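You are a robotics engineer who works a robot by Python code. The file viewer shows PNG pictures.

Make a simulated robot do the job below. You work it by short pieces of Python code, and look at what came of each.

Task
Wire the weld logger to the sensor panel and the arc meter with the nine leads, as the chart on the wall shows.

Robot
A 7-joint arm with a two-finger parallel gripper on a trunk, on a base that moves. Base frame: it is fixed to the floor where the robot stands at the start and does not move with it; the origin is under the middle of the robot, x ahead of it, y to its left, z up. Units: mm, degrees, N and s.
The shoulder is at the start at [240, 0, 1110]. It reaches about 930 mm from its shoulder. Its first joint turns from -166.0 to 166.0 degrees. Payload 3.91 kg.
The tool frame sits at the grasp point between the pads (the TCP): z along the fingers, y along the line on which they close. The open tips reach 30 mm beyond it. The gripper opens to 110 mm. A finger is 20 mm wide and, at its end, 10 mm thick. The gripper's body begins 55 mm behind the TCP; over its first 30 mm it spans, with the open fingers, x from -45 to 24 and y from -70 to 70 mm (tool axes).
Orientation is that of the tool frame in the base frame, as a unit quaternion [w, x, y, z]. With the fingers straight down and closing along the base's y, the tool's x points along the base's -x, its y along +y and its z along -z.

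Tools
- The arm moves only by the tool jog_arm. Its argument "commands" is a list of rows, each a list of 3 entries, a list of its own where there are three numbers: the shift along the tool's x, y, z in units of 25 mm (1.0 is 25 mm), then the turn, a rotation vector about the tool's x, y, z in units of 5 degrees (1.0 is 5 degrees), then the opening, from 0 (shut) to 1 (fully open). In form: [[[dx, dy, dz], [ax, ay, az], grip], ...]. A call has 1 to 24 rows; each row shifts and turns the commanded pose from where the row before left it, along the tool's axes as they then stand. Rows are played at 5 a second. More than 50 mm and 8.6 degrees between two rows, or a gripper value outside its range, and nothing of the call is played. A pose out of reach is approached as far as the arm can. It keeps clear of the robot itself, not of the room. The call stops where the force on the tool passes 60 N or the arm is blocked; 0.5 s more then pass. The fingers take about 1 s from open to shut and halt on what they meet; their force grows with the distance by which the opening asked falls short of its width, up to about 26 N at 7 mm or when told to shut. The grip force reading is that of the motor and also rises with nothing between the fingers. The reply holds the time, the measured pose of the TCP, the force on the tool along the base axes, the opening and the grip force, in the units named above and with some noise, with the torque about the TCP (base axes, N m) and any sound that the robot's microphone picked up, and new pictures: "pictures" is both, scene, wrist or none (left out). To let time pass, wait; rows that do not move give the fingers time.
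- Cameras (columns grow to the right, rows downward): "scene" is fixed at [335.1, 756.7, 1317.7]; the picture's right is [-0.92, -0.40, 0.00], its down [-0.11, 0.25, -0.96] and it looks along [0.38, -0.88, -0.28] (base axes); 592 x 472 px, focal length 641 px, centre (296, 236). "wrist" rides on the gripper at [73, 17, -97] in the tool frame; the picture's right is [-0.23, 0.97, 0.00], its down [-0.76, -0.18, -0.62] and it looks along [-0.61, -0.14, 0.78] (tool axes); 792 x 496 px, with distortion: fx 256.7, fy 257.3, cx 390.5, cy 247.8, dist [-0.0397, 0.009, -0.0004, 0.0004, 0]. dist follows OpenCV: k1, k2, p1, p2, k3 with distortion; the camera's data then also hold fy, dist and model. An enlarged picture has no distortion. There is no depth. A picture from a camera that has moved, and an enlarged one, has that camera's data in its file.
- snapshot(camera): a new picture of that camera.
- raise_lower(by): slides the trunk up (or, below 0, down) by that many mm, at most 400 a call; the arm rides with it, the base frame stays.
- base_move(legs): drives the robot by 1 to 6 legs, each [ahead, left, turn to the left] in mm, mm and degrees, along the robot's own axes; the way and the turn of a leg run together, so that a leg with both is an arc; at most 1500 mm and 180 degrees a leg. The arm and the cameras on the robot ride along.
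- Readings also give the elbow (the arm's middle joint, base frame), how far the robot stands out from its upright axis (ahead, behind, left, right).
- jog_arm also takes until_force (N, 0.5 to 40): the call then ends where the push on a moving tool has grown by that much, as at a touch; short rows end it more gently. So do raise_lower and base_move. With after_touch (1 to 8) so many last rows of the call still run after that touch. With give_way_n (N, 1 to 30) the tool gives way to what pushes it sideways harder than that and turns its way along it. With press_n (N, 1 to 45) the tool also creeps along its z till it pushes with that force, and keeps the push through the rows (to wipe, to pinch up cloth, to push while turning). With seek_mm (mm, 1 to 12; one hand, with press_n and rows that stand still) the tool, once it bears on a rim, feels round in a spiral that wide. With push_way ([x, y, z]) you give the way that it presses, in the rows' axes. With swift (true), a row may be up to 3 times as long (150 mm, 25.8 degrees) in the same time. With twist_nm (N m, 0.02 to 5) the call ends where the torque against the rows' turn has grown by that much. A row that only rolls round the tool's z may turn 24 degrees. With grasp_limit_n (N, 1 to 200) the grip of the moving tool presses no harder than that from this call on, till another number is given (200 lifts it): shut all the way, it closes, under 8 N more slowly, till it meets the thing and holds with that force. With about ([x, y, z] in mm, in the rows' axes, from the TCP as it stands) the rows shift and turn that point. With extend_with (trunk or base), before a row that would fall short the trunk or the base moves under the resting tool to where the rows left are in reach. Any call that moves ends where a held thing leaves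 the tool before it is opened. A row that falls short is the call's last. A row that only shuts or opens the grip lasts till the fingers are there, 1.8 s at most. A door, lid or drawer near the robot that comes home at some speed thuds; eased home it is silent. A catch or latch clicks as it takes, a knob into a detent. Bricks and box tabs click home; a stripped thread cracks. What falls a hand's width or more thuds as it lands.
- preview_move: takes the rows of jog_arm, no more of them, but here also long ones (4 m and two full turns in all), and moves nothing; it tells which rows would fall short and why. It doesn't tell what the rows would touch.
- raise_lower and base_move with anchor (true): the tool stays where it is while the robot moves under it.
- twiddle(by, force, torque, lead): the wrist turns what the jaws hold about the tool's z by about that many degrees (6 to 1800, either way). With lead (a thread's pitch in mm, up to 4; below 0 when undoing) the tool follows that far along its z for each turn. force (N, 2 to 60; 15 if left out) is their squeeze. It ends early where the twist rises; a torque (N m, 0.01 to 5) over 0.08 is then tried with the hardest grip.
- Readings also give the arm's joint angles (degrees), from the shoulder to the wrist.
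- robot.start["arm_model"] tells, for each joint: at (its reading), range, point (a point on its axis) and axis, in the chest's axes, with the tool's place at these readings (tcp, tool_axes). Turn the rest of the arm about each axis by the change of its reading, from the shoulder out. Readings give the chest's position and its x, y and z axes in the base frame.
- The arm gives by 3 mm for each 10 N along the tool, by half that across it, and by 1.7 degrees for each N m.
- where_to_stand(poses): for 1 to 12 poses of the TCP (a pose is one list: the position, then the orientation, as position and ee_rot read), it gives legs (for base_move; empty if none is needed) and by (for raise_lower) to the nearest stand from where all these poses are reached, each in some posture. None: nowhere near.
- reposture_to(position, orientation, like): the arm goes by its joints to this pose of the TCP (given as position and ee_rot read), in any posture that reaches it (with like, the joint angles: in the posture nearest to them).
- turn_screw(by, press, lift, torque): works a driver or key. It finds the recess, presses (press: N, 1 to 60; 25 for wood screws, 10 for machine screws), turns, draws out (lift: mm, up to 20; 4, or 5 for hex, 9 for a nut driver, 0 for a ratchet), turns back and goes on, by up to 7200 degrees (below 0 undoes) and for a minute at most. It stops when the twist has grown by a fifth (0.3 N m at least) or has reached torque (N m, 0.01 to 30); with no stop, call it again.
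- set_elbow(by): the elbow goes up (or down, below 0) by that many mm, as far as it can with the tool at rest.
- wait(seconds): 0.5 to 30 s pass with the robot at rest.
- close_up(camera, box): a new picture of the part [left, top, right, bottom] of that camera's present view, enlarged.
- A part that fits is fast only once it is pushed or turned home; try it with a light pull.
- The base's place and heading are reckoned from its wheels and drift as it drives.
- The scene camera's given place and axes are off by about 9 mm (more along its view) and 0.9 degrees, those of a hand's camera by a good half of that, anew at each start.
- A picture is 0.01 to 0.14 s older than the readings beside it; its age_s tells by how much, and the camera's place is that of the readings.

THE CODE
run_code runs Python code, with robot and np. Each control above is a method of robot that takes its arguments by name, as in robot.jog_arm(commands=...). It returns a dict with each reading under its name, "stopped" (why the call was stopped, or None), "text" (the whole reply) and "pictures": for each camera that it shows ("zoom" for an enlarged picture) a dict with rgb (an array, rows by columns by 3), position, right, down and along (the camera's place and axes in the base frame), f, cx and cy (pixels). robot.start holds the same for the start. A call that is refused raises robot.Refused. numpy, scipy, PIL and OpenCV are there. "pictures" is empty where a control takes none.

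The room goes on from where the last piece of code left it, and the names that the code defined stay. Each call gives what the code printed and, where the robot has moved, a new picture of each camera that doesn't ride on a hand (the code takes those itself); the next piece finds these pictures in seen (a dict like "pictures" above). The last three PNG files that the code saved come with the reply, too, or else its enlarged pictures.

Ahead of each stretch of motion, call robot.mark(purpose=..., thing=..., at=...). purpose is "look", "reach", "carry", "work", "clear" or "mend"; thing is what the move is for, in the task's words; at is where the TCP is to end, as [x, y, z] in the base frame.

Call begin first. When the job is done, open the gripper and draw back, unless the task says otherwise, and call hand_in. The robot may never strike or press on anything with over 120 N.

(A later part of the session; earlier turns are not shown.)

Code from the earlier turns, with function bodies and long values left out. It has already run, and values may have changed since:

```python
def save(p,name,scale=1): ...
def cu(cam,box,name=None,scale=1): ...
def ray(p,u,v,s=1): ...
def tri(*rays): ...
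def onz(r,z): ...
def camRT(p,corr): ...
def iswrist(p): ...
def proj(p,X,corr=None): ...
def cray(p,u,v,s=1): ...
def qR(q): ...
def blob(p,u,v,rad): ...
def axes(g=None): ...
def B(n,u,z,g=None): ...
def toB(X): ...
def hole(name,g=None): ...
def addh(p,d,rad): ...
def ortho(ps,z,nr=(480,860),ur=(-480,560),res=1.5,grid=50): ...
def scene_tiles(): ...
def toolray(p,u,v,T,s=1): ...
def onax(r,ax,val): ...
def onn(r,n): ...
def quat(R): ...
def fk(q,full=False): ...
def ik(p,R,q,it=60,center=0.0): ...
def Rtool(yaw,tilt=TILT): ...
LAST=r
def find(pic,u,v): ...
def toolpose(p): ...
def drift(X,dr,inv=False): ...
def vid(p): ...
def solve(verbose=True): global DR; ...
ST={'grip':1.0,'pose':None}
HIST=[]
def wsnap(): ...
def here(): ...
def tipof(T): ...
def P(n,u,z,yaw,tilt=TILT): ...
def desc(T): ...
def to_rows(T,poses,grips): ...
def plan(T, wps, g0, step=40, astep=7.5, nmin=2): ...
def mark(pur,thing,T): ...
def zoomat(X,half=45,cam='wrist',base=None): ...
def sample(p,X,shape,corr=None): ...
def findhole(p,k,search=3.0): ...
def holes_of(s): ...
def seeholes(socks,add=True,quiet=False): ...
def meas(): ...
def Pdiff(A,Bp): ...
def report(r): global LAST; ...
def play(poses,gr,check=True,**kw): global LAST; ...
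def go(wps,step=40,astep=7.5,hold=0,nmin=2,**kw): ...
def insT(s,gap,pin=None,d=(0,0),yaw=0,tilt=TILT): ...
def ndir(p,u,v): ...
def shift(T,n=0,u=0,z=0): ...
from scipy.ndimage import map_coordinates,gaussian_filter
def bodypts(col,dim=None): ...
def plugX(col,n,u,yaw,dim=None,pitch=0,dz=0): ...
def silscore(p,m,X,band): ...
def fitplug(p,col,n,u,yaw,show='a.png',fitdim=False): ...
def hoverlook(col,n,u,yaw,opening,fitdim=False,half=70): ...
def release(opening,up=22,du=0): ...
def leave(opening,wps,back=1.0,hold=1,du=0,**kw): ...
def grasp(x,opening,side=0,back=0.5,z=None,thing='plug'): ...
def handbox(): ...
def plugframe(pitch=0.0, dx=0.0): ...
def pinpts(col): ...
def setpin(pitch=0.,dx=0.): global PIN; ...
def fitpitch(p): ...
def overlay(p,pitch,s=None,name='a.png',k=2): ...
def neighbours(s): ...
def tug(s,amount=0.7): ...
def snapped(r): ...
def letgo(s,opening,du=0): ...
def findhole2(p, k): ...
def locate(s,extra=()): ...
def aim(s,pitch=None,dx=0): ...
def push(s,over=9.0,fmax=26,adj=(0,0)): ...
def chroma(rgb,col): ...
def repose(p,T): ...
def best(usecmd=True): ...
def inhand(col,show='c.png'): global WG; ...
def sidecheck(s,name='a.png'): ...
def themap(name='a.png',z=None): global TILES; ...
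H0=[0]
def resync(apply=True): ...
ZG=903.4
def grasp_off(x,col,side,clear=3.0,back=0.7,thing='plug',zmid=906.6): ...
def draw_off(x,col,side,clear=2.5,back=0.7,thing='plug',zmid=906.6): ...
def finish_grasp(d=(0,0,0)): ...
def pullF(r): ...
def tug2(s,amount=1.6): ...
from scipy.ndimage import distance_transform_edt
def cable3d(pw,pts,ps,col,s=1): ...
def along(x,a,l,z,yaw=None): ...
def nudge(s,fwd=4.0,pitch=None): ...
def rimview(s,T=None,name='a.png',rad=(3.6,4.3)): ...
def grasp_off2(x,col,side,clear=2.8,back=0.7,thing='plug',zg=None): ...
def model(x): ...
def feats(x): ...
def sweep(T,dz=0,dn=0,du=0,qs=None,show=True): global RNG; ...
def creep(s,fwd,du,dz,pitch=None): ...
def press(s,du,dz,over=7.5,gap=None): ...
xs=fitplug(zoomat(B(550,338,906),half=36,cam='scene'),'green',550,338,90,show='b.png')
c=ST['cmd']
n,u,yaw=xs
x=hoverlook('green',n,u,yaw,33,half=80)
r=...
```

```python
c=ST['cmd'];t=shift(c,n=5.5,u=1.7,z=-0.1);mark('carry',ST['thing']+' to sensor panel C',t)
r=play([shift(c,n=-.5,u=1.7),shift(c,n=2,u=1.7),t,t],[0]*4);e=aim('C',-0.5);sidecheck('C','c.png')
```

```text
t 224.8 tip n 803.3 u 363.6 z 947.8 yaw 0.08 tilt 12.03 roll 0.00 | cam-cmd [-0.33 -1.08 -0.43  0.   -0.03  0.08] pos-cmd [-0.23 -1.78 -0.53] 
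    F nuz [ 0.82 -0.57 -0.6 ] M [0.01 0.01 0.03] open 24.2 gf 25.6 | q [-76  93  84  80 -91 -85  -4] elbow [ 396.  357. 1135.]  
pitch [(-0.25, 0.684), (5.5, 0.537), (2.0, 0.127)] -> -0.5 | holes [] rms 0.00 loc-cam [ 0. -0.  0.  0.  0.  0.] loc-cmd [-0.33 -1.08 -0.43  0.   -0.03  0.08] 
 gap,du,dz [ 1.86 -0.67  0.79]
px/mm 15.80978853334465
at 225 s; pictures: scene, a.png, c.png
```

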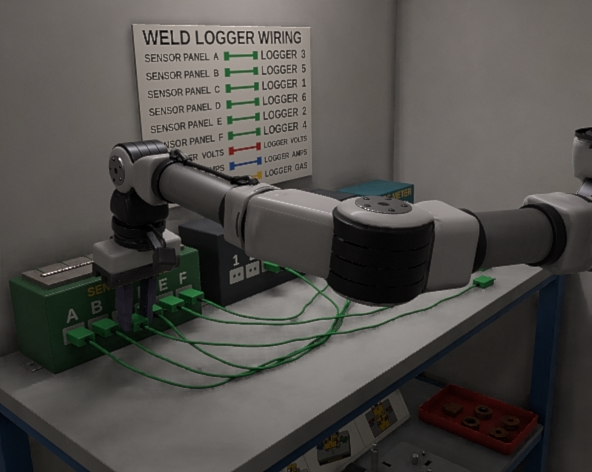

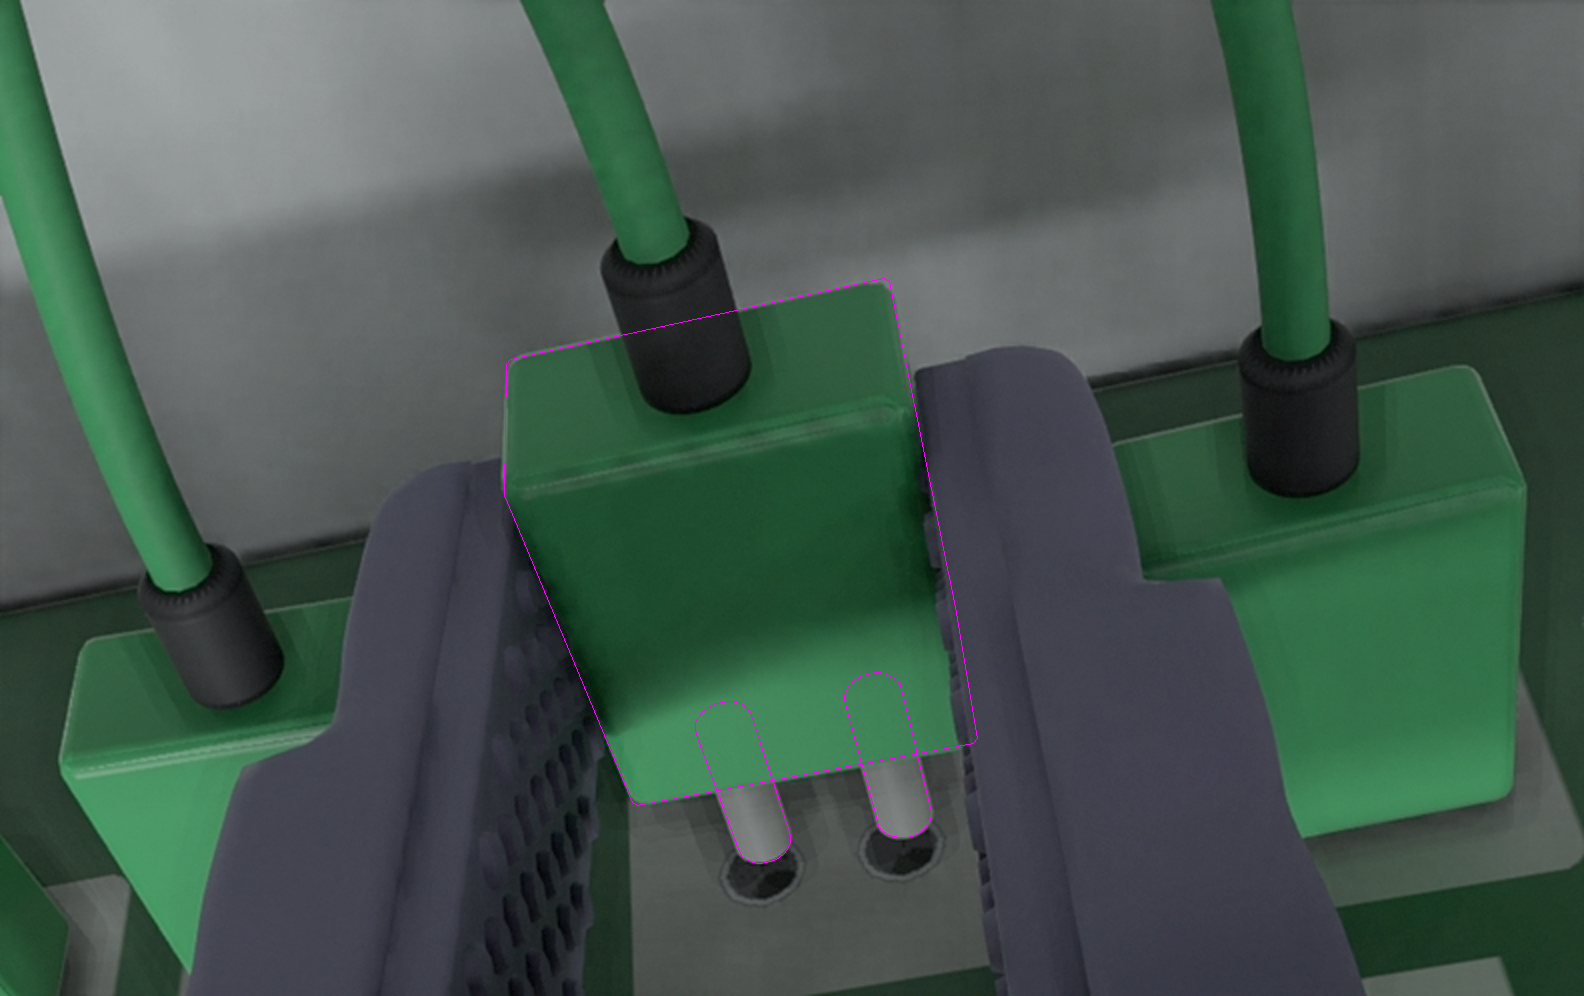

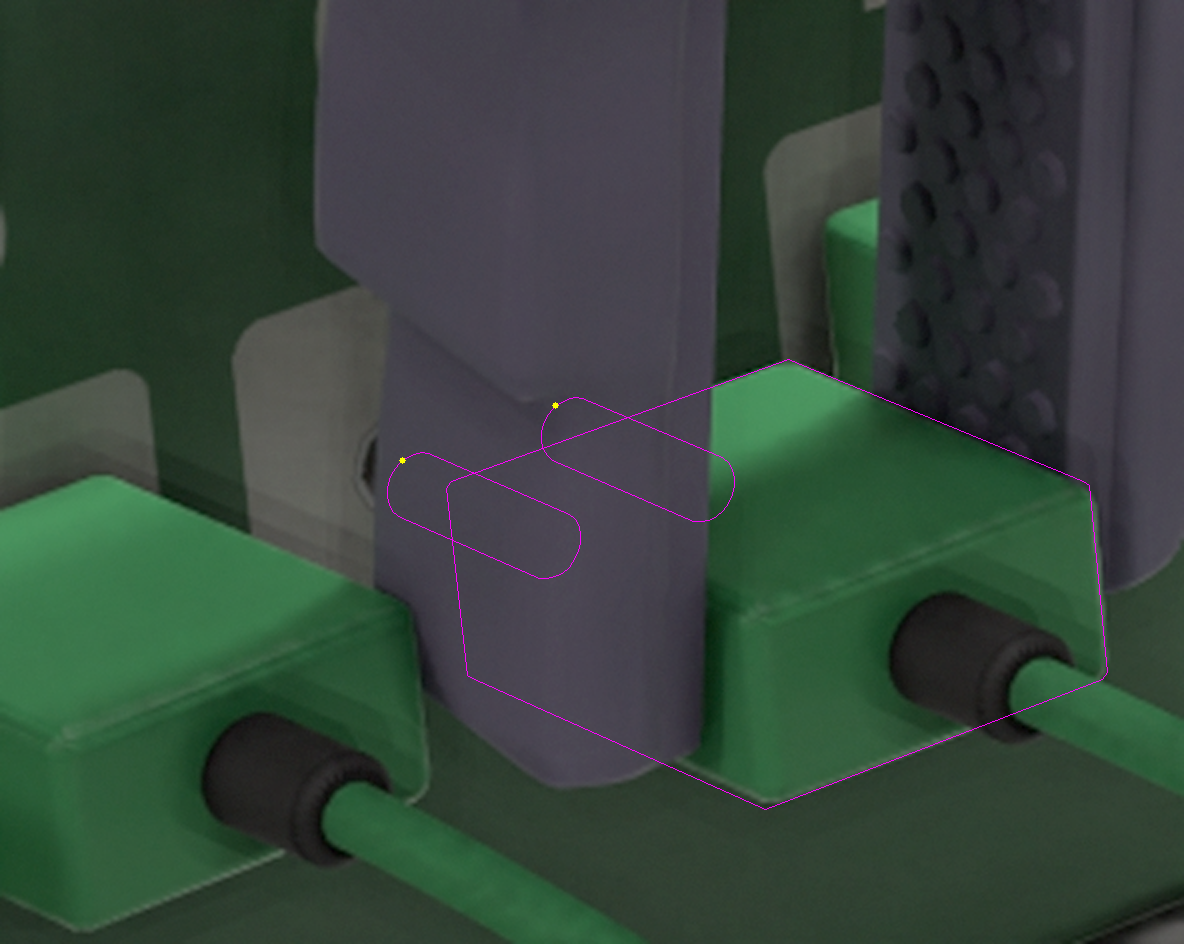

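```python
r=press('C',-0.5,0.65,gap=2.2)
if snapped(r): r=tug2('C')
save(handbox(),'a.png',1.5);themap('b.png')
```

```text
t 225.7 tip n 807.4 u 363.6 z 949.6 yaw 0.19 tilt 11.87 roll -0.10 | cam-cmd [-2.01 -0.51  0.67 -0.1   0.13  0.19] pos-cmd [-1.95 -0.77 -0.49] 
    F nuz [-2.41 -0.69 -0.7 ] M [-0.03  0.12  0.02] open 24.2 gf 25.8 | q [-75  93  84  78 -91 -85  -4] elbow [ 400.  350. 1136.]  
t 227.1 tip n 819.8 u 363.9 z 948.2 yaw -0.08 tilt 10.91 roll -0.42 | cam-cmd [-8.54 -0.26 -0.76 -0.42  1.09 -0.09] pos-cmd [-7.97 -1.38 -0.49] 
    F nuz [-20.73  -4.82  -1.7 ] M [-0.15  0.39 -0.13] open 24.2 gf 26.1 | q [-71  93  84  74 -91 -86  -2] elbow [ 419.  348. 1134.]  ['heard: snap']
pin depth 14.9
t 228.0 tip n 820.4 u 363.5 z 947.1 yaw 0.01 tilt 12.22 roll -0.21 | cam-cmd [ 2.26 -0.61 -1.8  -0.21 -0.22  0.02] pos-cmd [ 3.26 -0.83 -2.04] 
    F nuz [ 4.55 -0.71 -1.6 ] M [-0.1  -0.04 -0.07] open 23.9 gf 26.0 | q [-73  94  84  76 -92 -84  -3] elbow [ 409.  351. 1135.]  ['mean force: [3.44, -1.96, -2.48]']
moved back -0.9
PULL 3.9
at 228 s; pictures: scene, a.png, b.png
```

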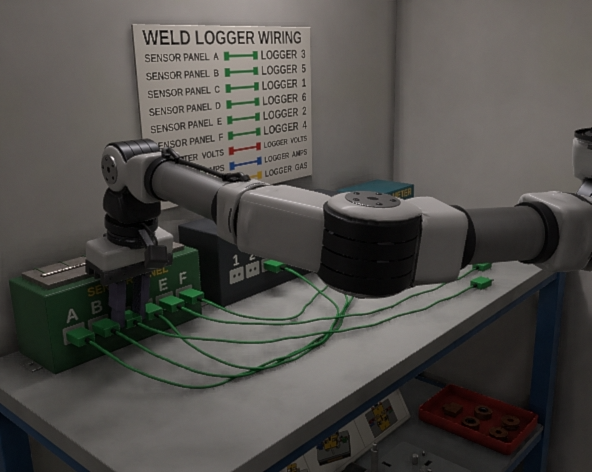

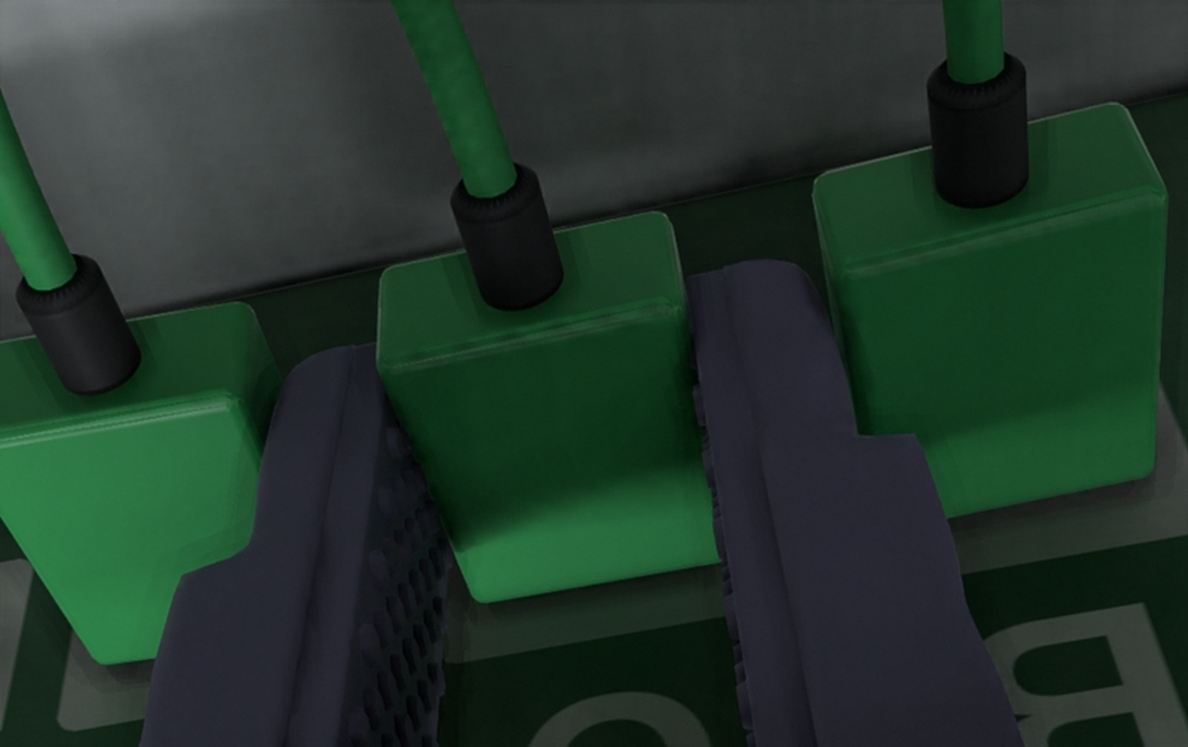

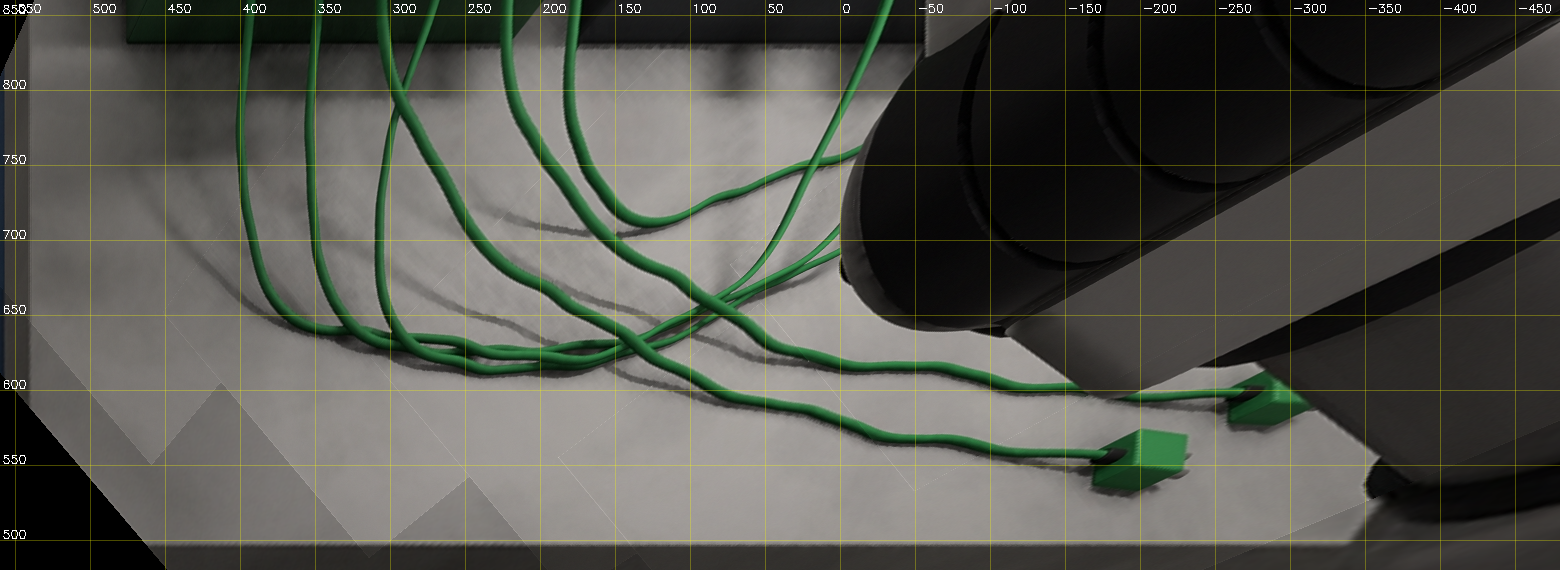

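```python
letgo('C',27.3,du=-0.7)
c=ST['cmd'];ST['thing']='green lead from F, its cable'
mark('reach',ST['thing'],P(735,70,900.5,-69,0))
r=go([(shift(c,n=-5,z=29),27.3),(P(778,290,992,-22,9),22),(P(735,140,980,-62,2),15),(P(725,104,952,-69,0),15)],hold=1,step=45)
pw=wsnap();save(pw,'a.png',2);ps=zoomat(B(745,80,915),half=60,cam='scene');save(ps,'b.png',2);themap('c.png')
```

```text
t 228.8 tip n 818.9 u 362.5 z 949.2 yaw 0.00 tilt 11.97 roll 0.17 | cam-cmd [-0.24 -0.93  0.26  0.17  0.03  0.  ] pos-cmd [-0.42  0.95 -0.46] 
    F nuz [-0.47  0.16 -0.7 ] M [-0.05  0.02  0.01] open 27.1 gf 0.0 | q [-73  94  84  76 -91 -84  -3] elbow [ 409.  348. 1138.]  
t 231.6 tip n 720.7 u 102.3 z 951.4 yaw -68.96 tilt -0.00 roll -0.13 | cam-cmd [-4.35 -1.68 -0.56 -0.04  0.13  0.04] pos-cmd [-1.62 -0.18 -0.8 ] 
    F nuz [ 0.22 -0.03 -0.7 ] M [-0.    0.01 -0.04] open 14.9 gf 0.1 | q [-67  96  82 111 -99 -95  24] elbow [ 446.  334. 1151.]
at 232 s; pictures: scene, a.png, b.png, c.png
```

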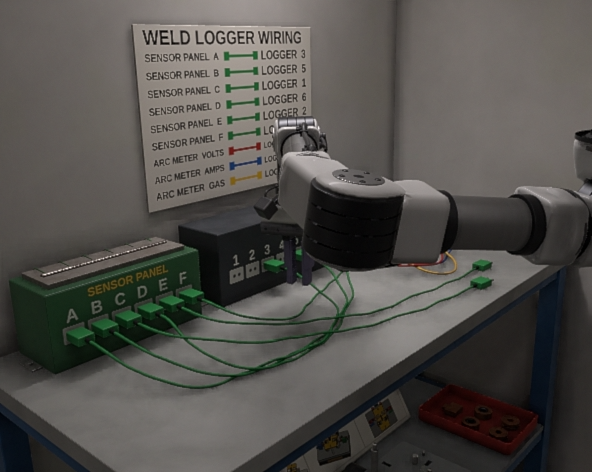

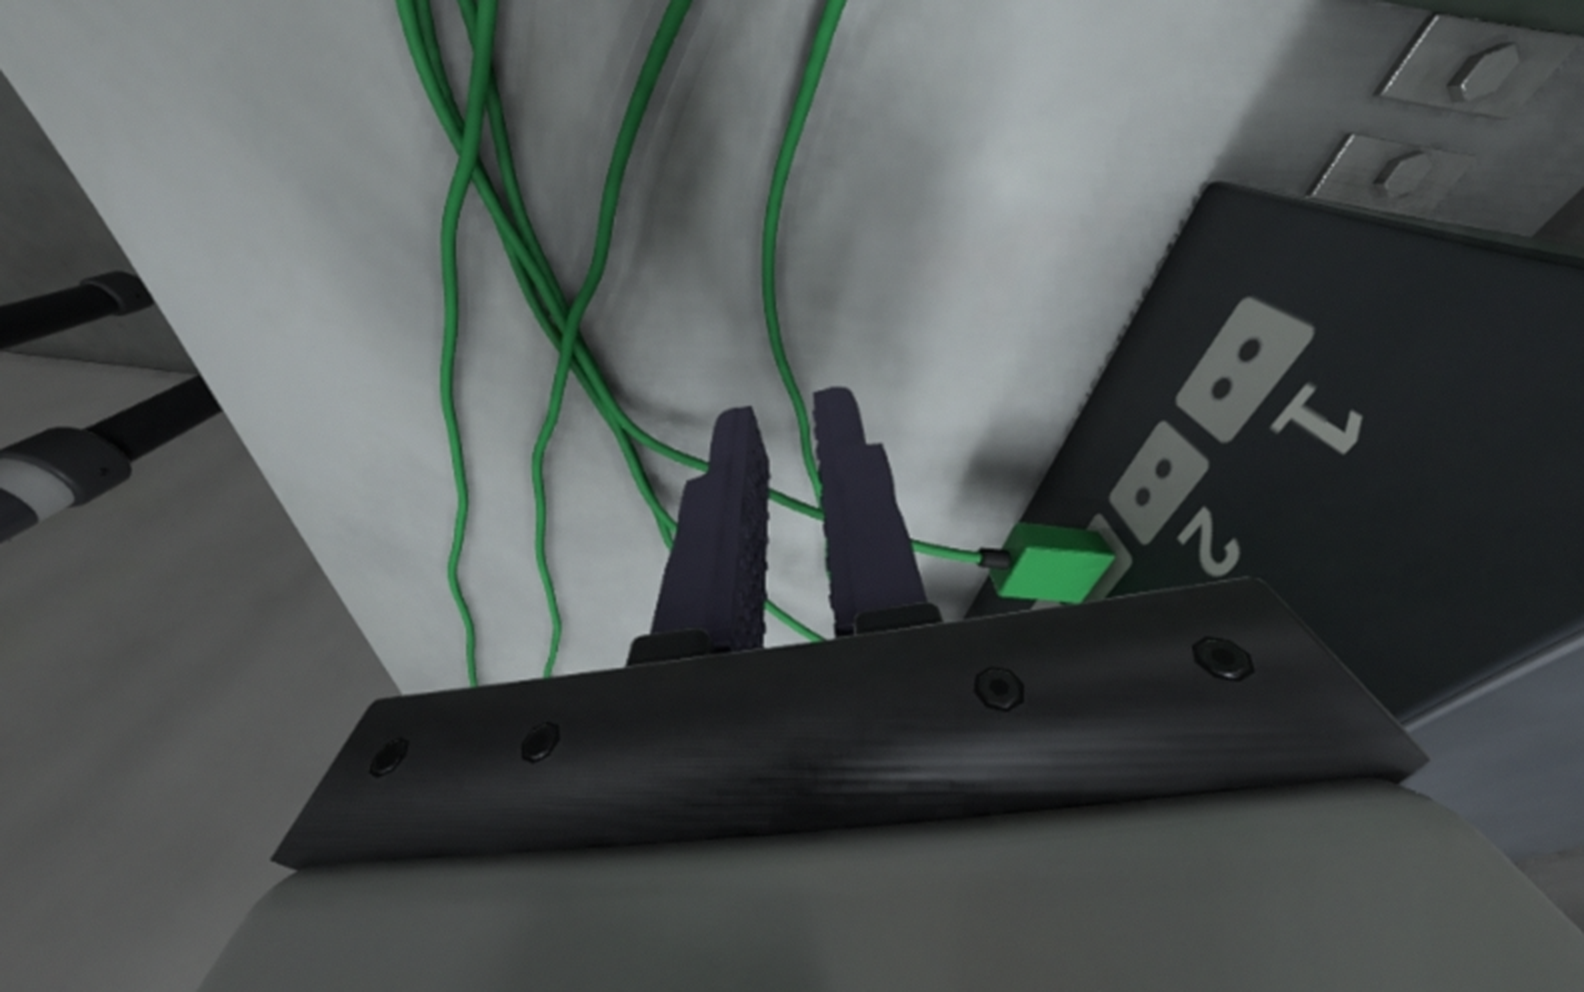

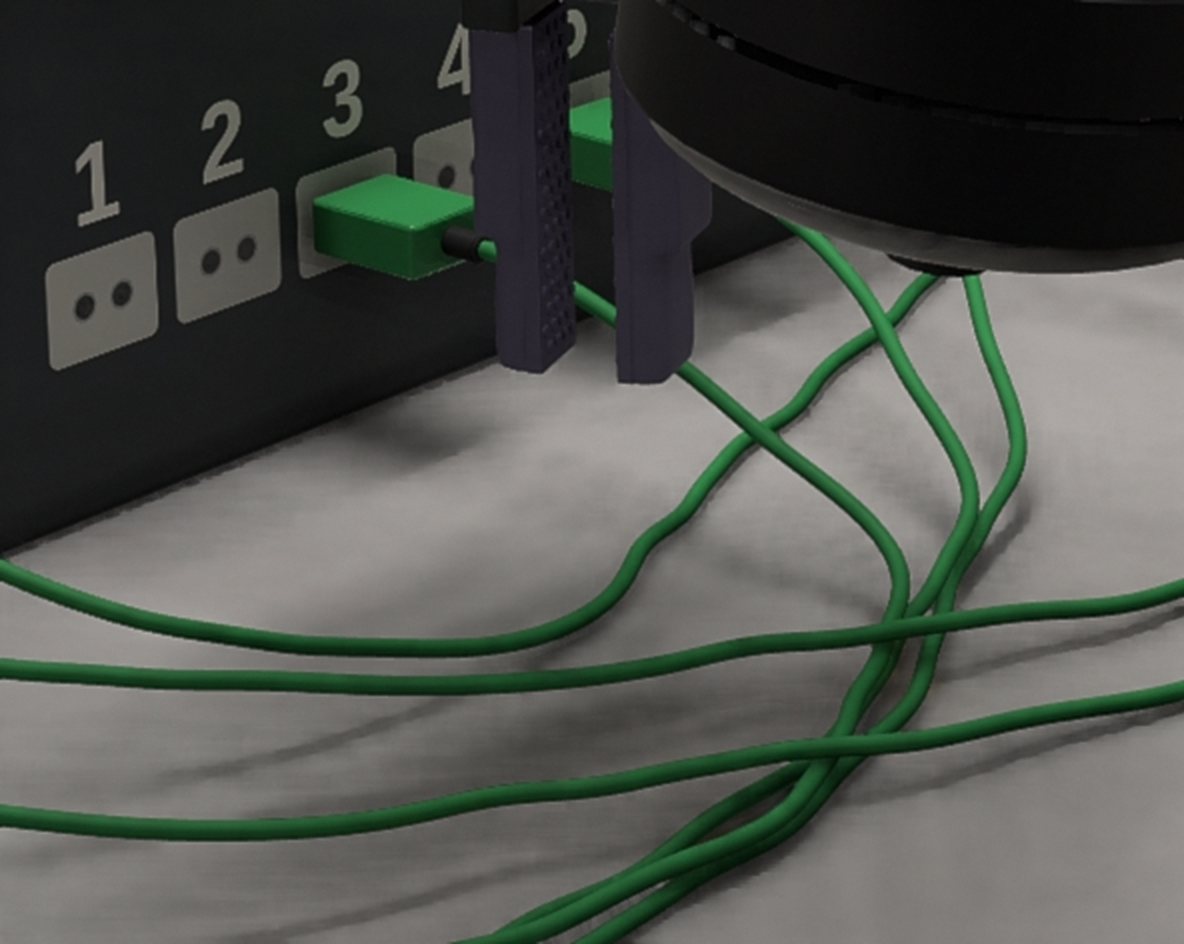

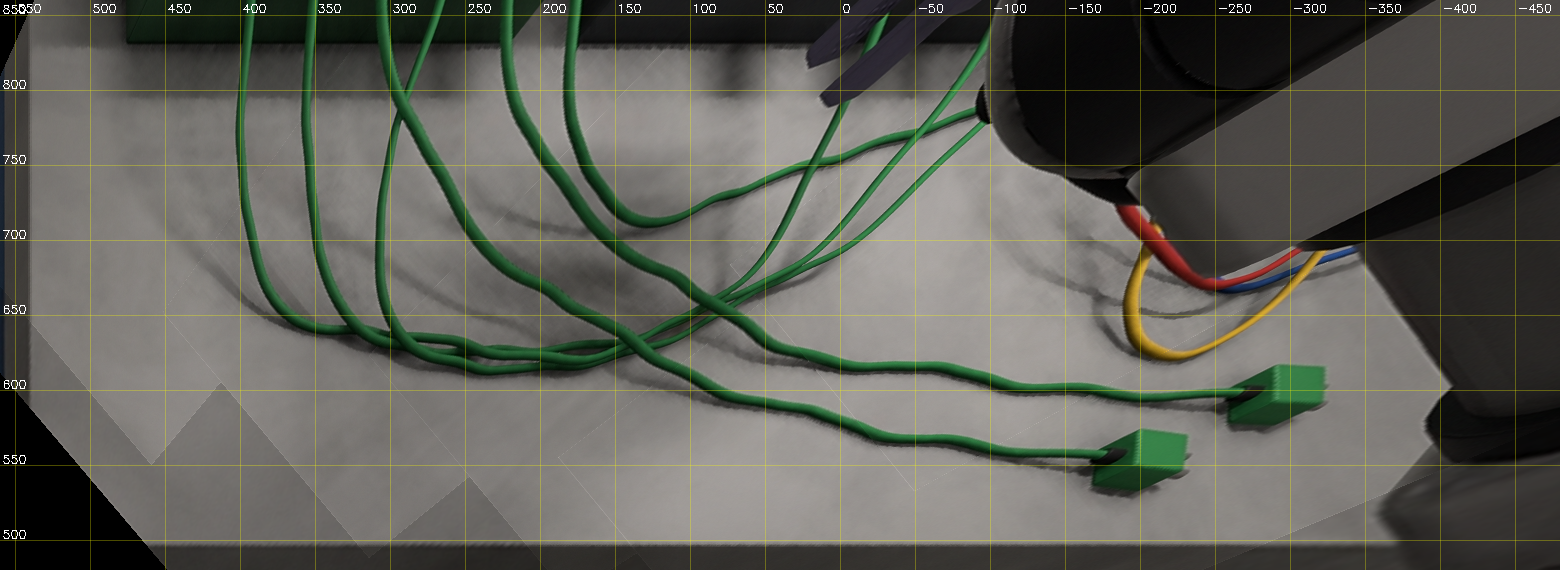

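```python
pw=repose(pw,meas())
def c3(pw,pts,ps,zr,s=2):
    m=chroma(ps['rgb'],'green')>.5;dt=distance_transform_edt(~m)-distance_transform_edt(m);out=[]
    for (u,v),(z0,z1) in zip(pts,zr):
        r_=cray(pw,u,v,s);zs=np.arange(z0,z1,.5);X=np.array([onz(r_,z) for z in zs]);uv=proj(ps,X)
        d=map_coordinates(dt,[uv[:,1]-.5,uv[:,0]-.5],order=1,mode='nearest');i=d.argmin();out.append(np.r_[toB(X[i]),d[i]])
    return np.array(out)
g1=c3(pw,[(832,10),(812,80),(790,150),(773,220),(769,280),(778,345),(800,410),(808,460)],ps,[(905,945),(903,935),(902,925)]+[(900,915)]*5);print(np.round(g1,1))
l3=c3(pw,[(628,428),(665,452),(700,466),(790,502),(930,550),(975,558)],ps,[(900,920),(903,930),(905,935),(920,950),(935,960),(940,960)]);print(np.round(l3,1))
pts=np.vstack([[795,249,950],[770,243,947],[748,222,936],g1[:,:3]]);print(np.round(np.r_[0,np.cumsum(np.linalg.norm(np.diff(pts,axis=0),axis=1))]))
```

```text
[[719.1 192.5 913.   -5. ]
 [716.6 179.1 916.5  -4.9]
 [713.7 163.2 903.5  -4.7]
 [711.3 145.7 907.5  -4.2]
 [712.2 127.9 904.5  -4.2]
 [718.  105.9 902.   -4.1]
 [729.4  82.2 903.   -4.2]
 [736.2  60.1 903.   -4. ]]
[[664.9  65.8 903.5  -4.5]
 [679.5  58.3 906.   -4.3]
 [695.2  66.7 924.   -4. ]
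 [727.9  64.5 936.   -4.1]
 [784.   47.5 935.    9.7]
 [791.9  60.9 951.   -4.1]]
[  0.  26.  58. 105. 120. 140. 158. 177. 199. 226. 249.]
at 232 s; pictures: none, as the robot has not moved
```

```python
H0[0]=len(HIST)-1;resync()
Pz=lambda n,u,z,yaw:P(n,u,z,yaw,0)
ps_=[Pz(724,98,942,-69),Pz(724.5,95,926,-69),Pz(725.5,91,912,-69),Pz(730,80,905.5,-70.5),Pz(733.3,70,902.5,-72),Pz(733.6,69,901,-72),Pz(733.6,69,901,-72)]
r=play(ps_,[16/110]*7)
save(cu('wrist',[320,150,480,280]),'a.png',1.5);save(zoomat(B(735,70,908),half=22,cam='scene'),'b.png',2)
```

```text
offset [-2.72 -0.84 -0.64] [-0.03  0.09  0.03] n 1 rms 0.31135843133297536
t 233.1 tip n 735.5 u 69.2 z 900.8 yaw -72.22 tilt -0.21 roll 0.14 | cam-cmd [ 1.88  0.16 -0.21  0.25 -0.07 -0.22] pos-cmd [ 3.26  0.48 -1.1 ] 
    F nuz [0.13 0.57 0.4 ] M [0.01 0.04 0.02] open 15.9 gf 0.0 | q [-62  93  88 110 -93 -91  23] elbow [ 472.  316. 1125.]
at 233 s; pictures: scene, a.png, b.png
```

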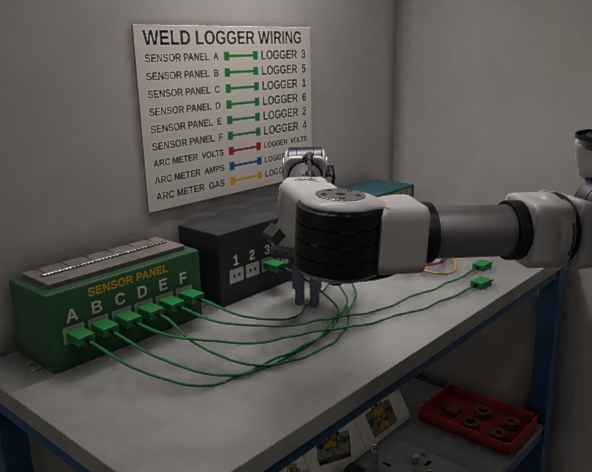

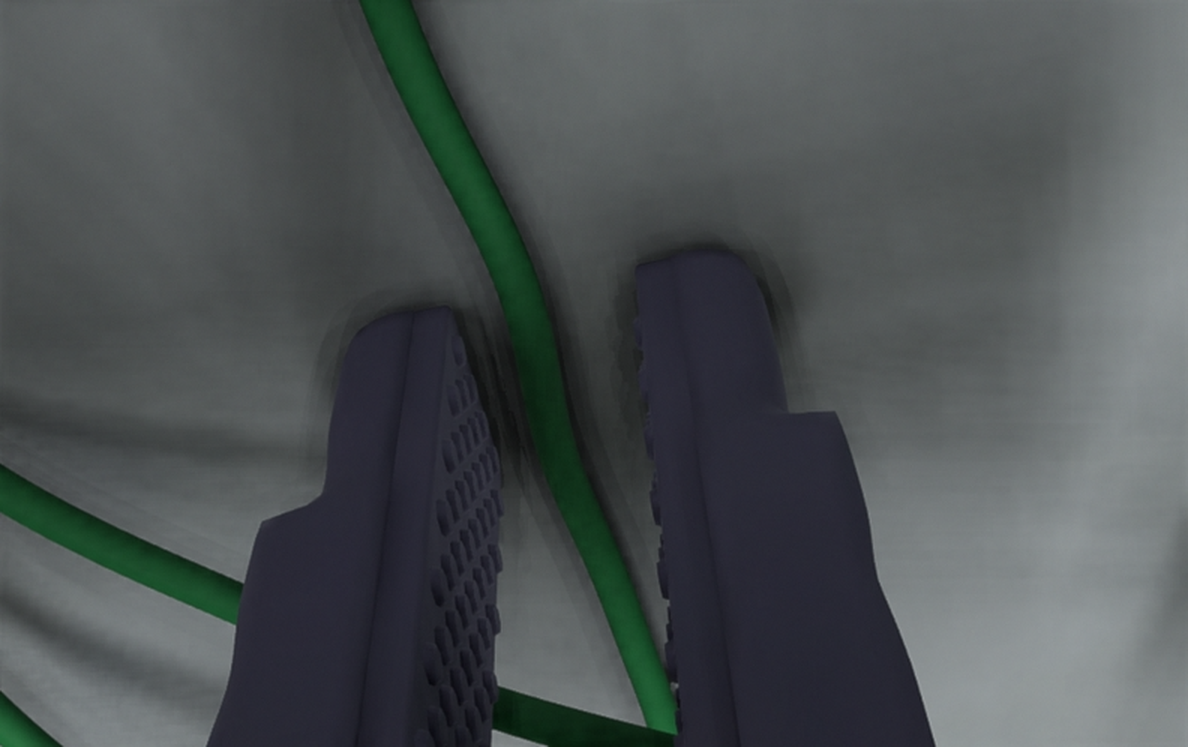

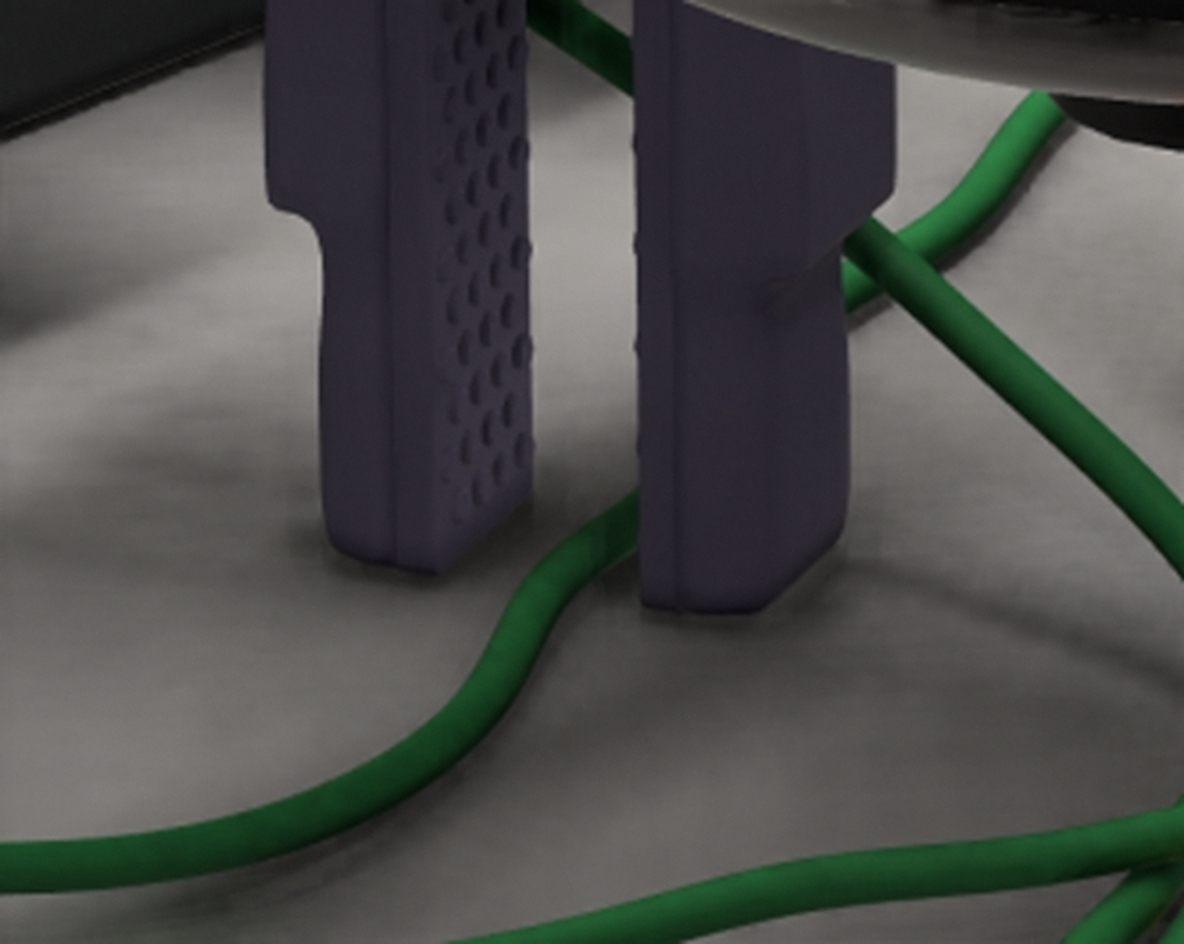

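```python
t=shift(ST['cmd'],n=-1,z=-1.1)
r=play([t,t],[14/110,0])
save(cu('wrist',[320,150,480,280]),'a.png',1.5);save(zoomat(B(735,70,908),half=22,cam='scene'),'b.png',2)
```

```text
t 234.0 tip n 733.1 u 69.2 z 900.4 yaw -72.17 tilt -0.23 roll -0.08 | cam-cmd [ 0.53  0.16  0.53  0.2   0.14 -0.17] pos-cmd [ 2.36 -1.09 -0.8 ] 
    F nuz [-1.02 -0.75  1.4 ] M [-0.01  0.04 -0.03] open 2.9 gf 25.7 | q [-62  92  88 111 -93 -91  23] elbow [ 475.  319. 1125.]
at 234 s; pictures: scene, a.png, b.png
```

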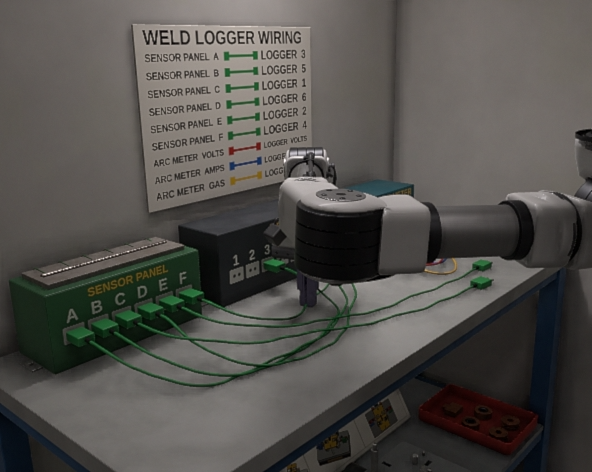

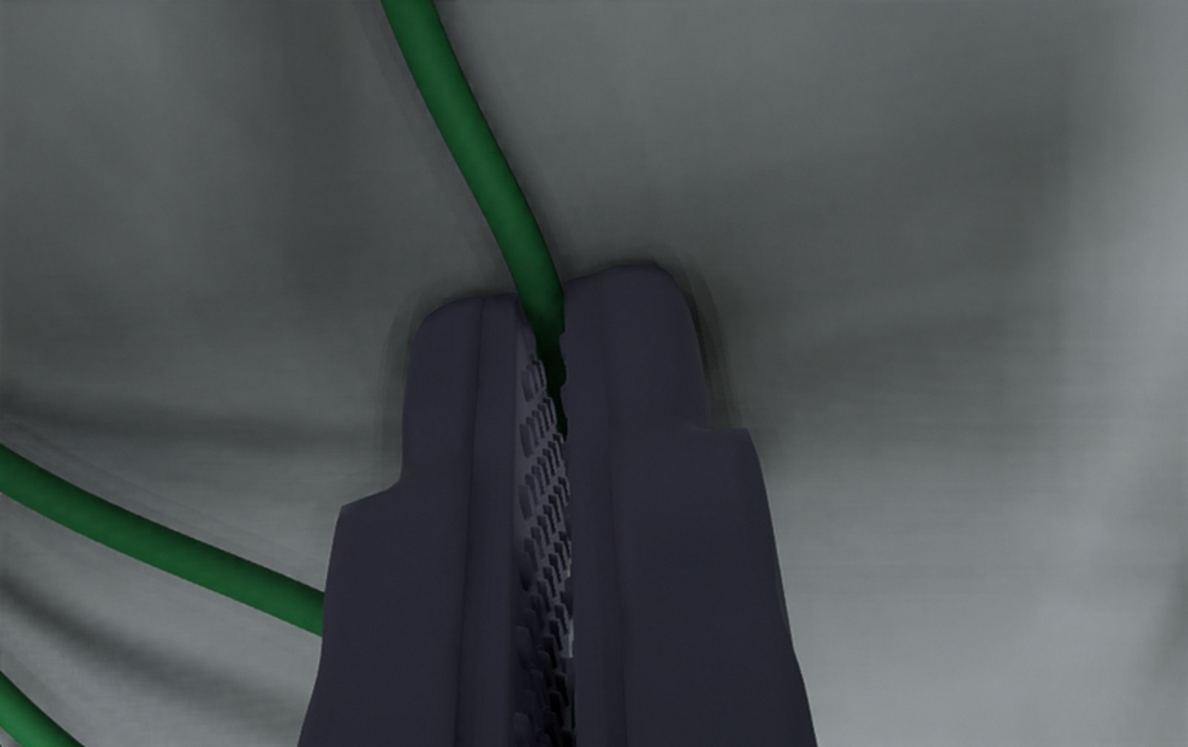

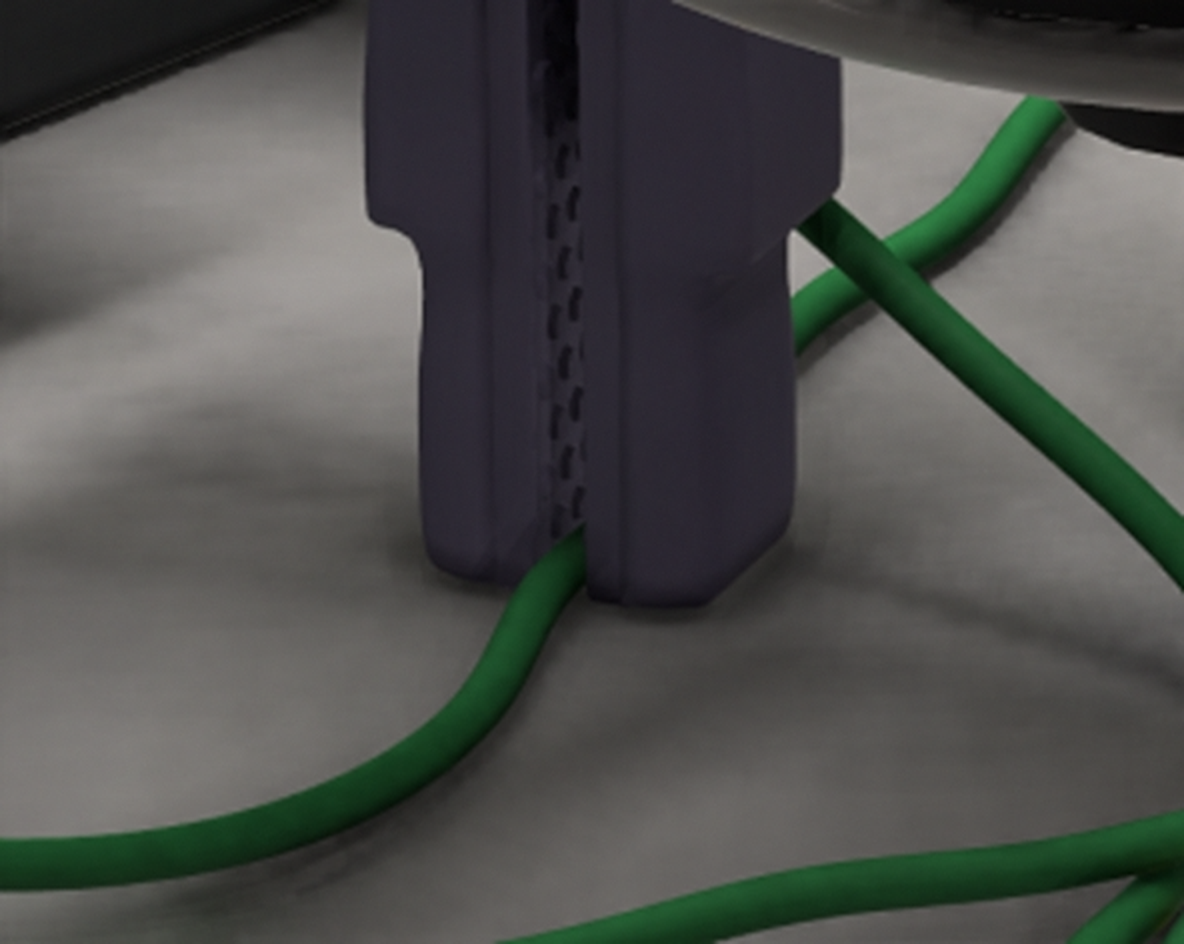

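```python
mark('work','draw out the green lead from F by its cable',Pz(662,400,970,-130))
r=go([(Pz(731,92,932,-72),0),(Pz(718,135,970,-72),0),(Pz(692,215,985,-75),0),(Pz(676,285,984,-88),0)],step=26)
themap('a.png');save(wsnap(),'b.png',1.5);save(cu('scene',[60,215,430,420]),'c.png',2.5)
```

```text
t 236.7 tip n 676.8 u 283.4 z 984.9 yaw -87.97 tilt 0.10 roll 0.04 | cam-cmd [ 0.75 -1.58  0.92 -0.1  -0.04  0.03] pos-cmd [ 2.93 -1.07 -0.4 ] 
    F nuz [ 0.09 -0.28  0.4 ] M [0.03 0.02 0.01] open 2.9 gf 26.3 | q [ -85   95   78  104  -98 -101   68] elbow [ 332.  371. 1147.]
at 237 s; pictures: scene, a.png, b.png, c.png
```

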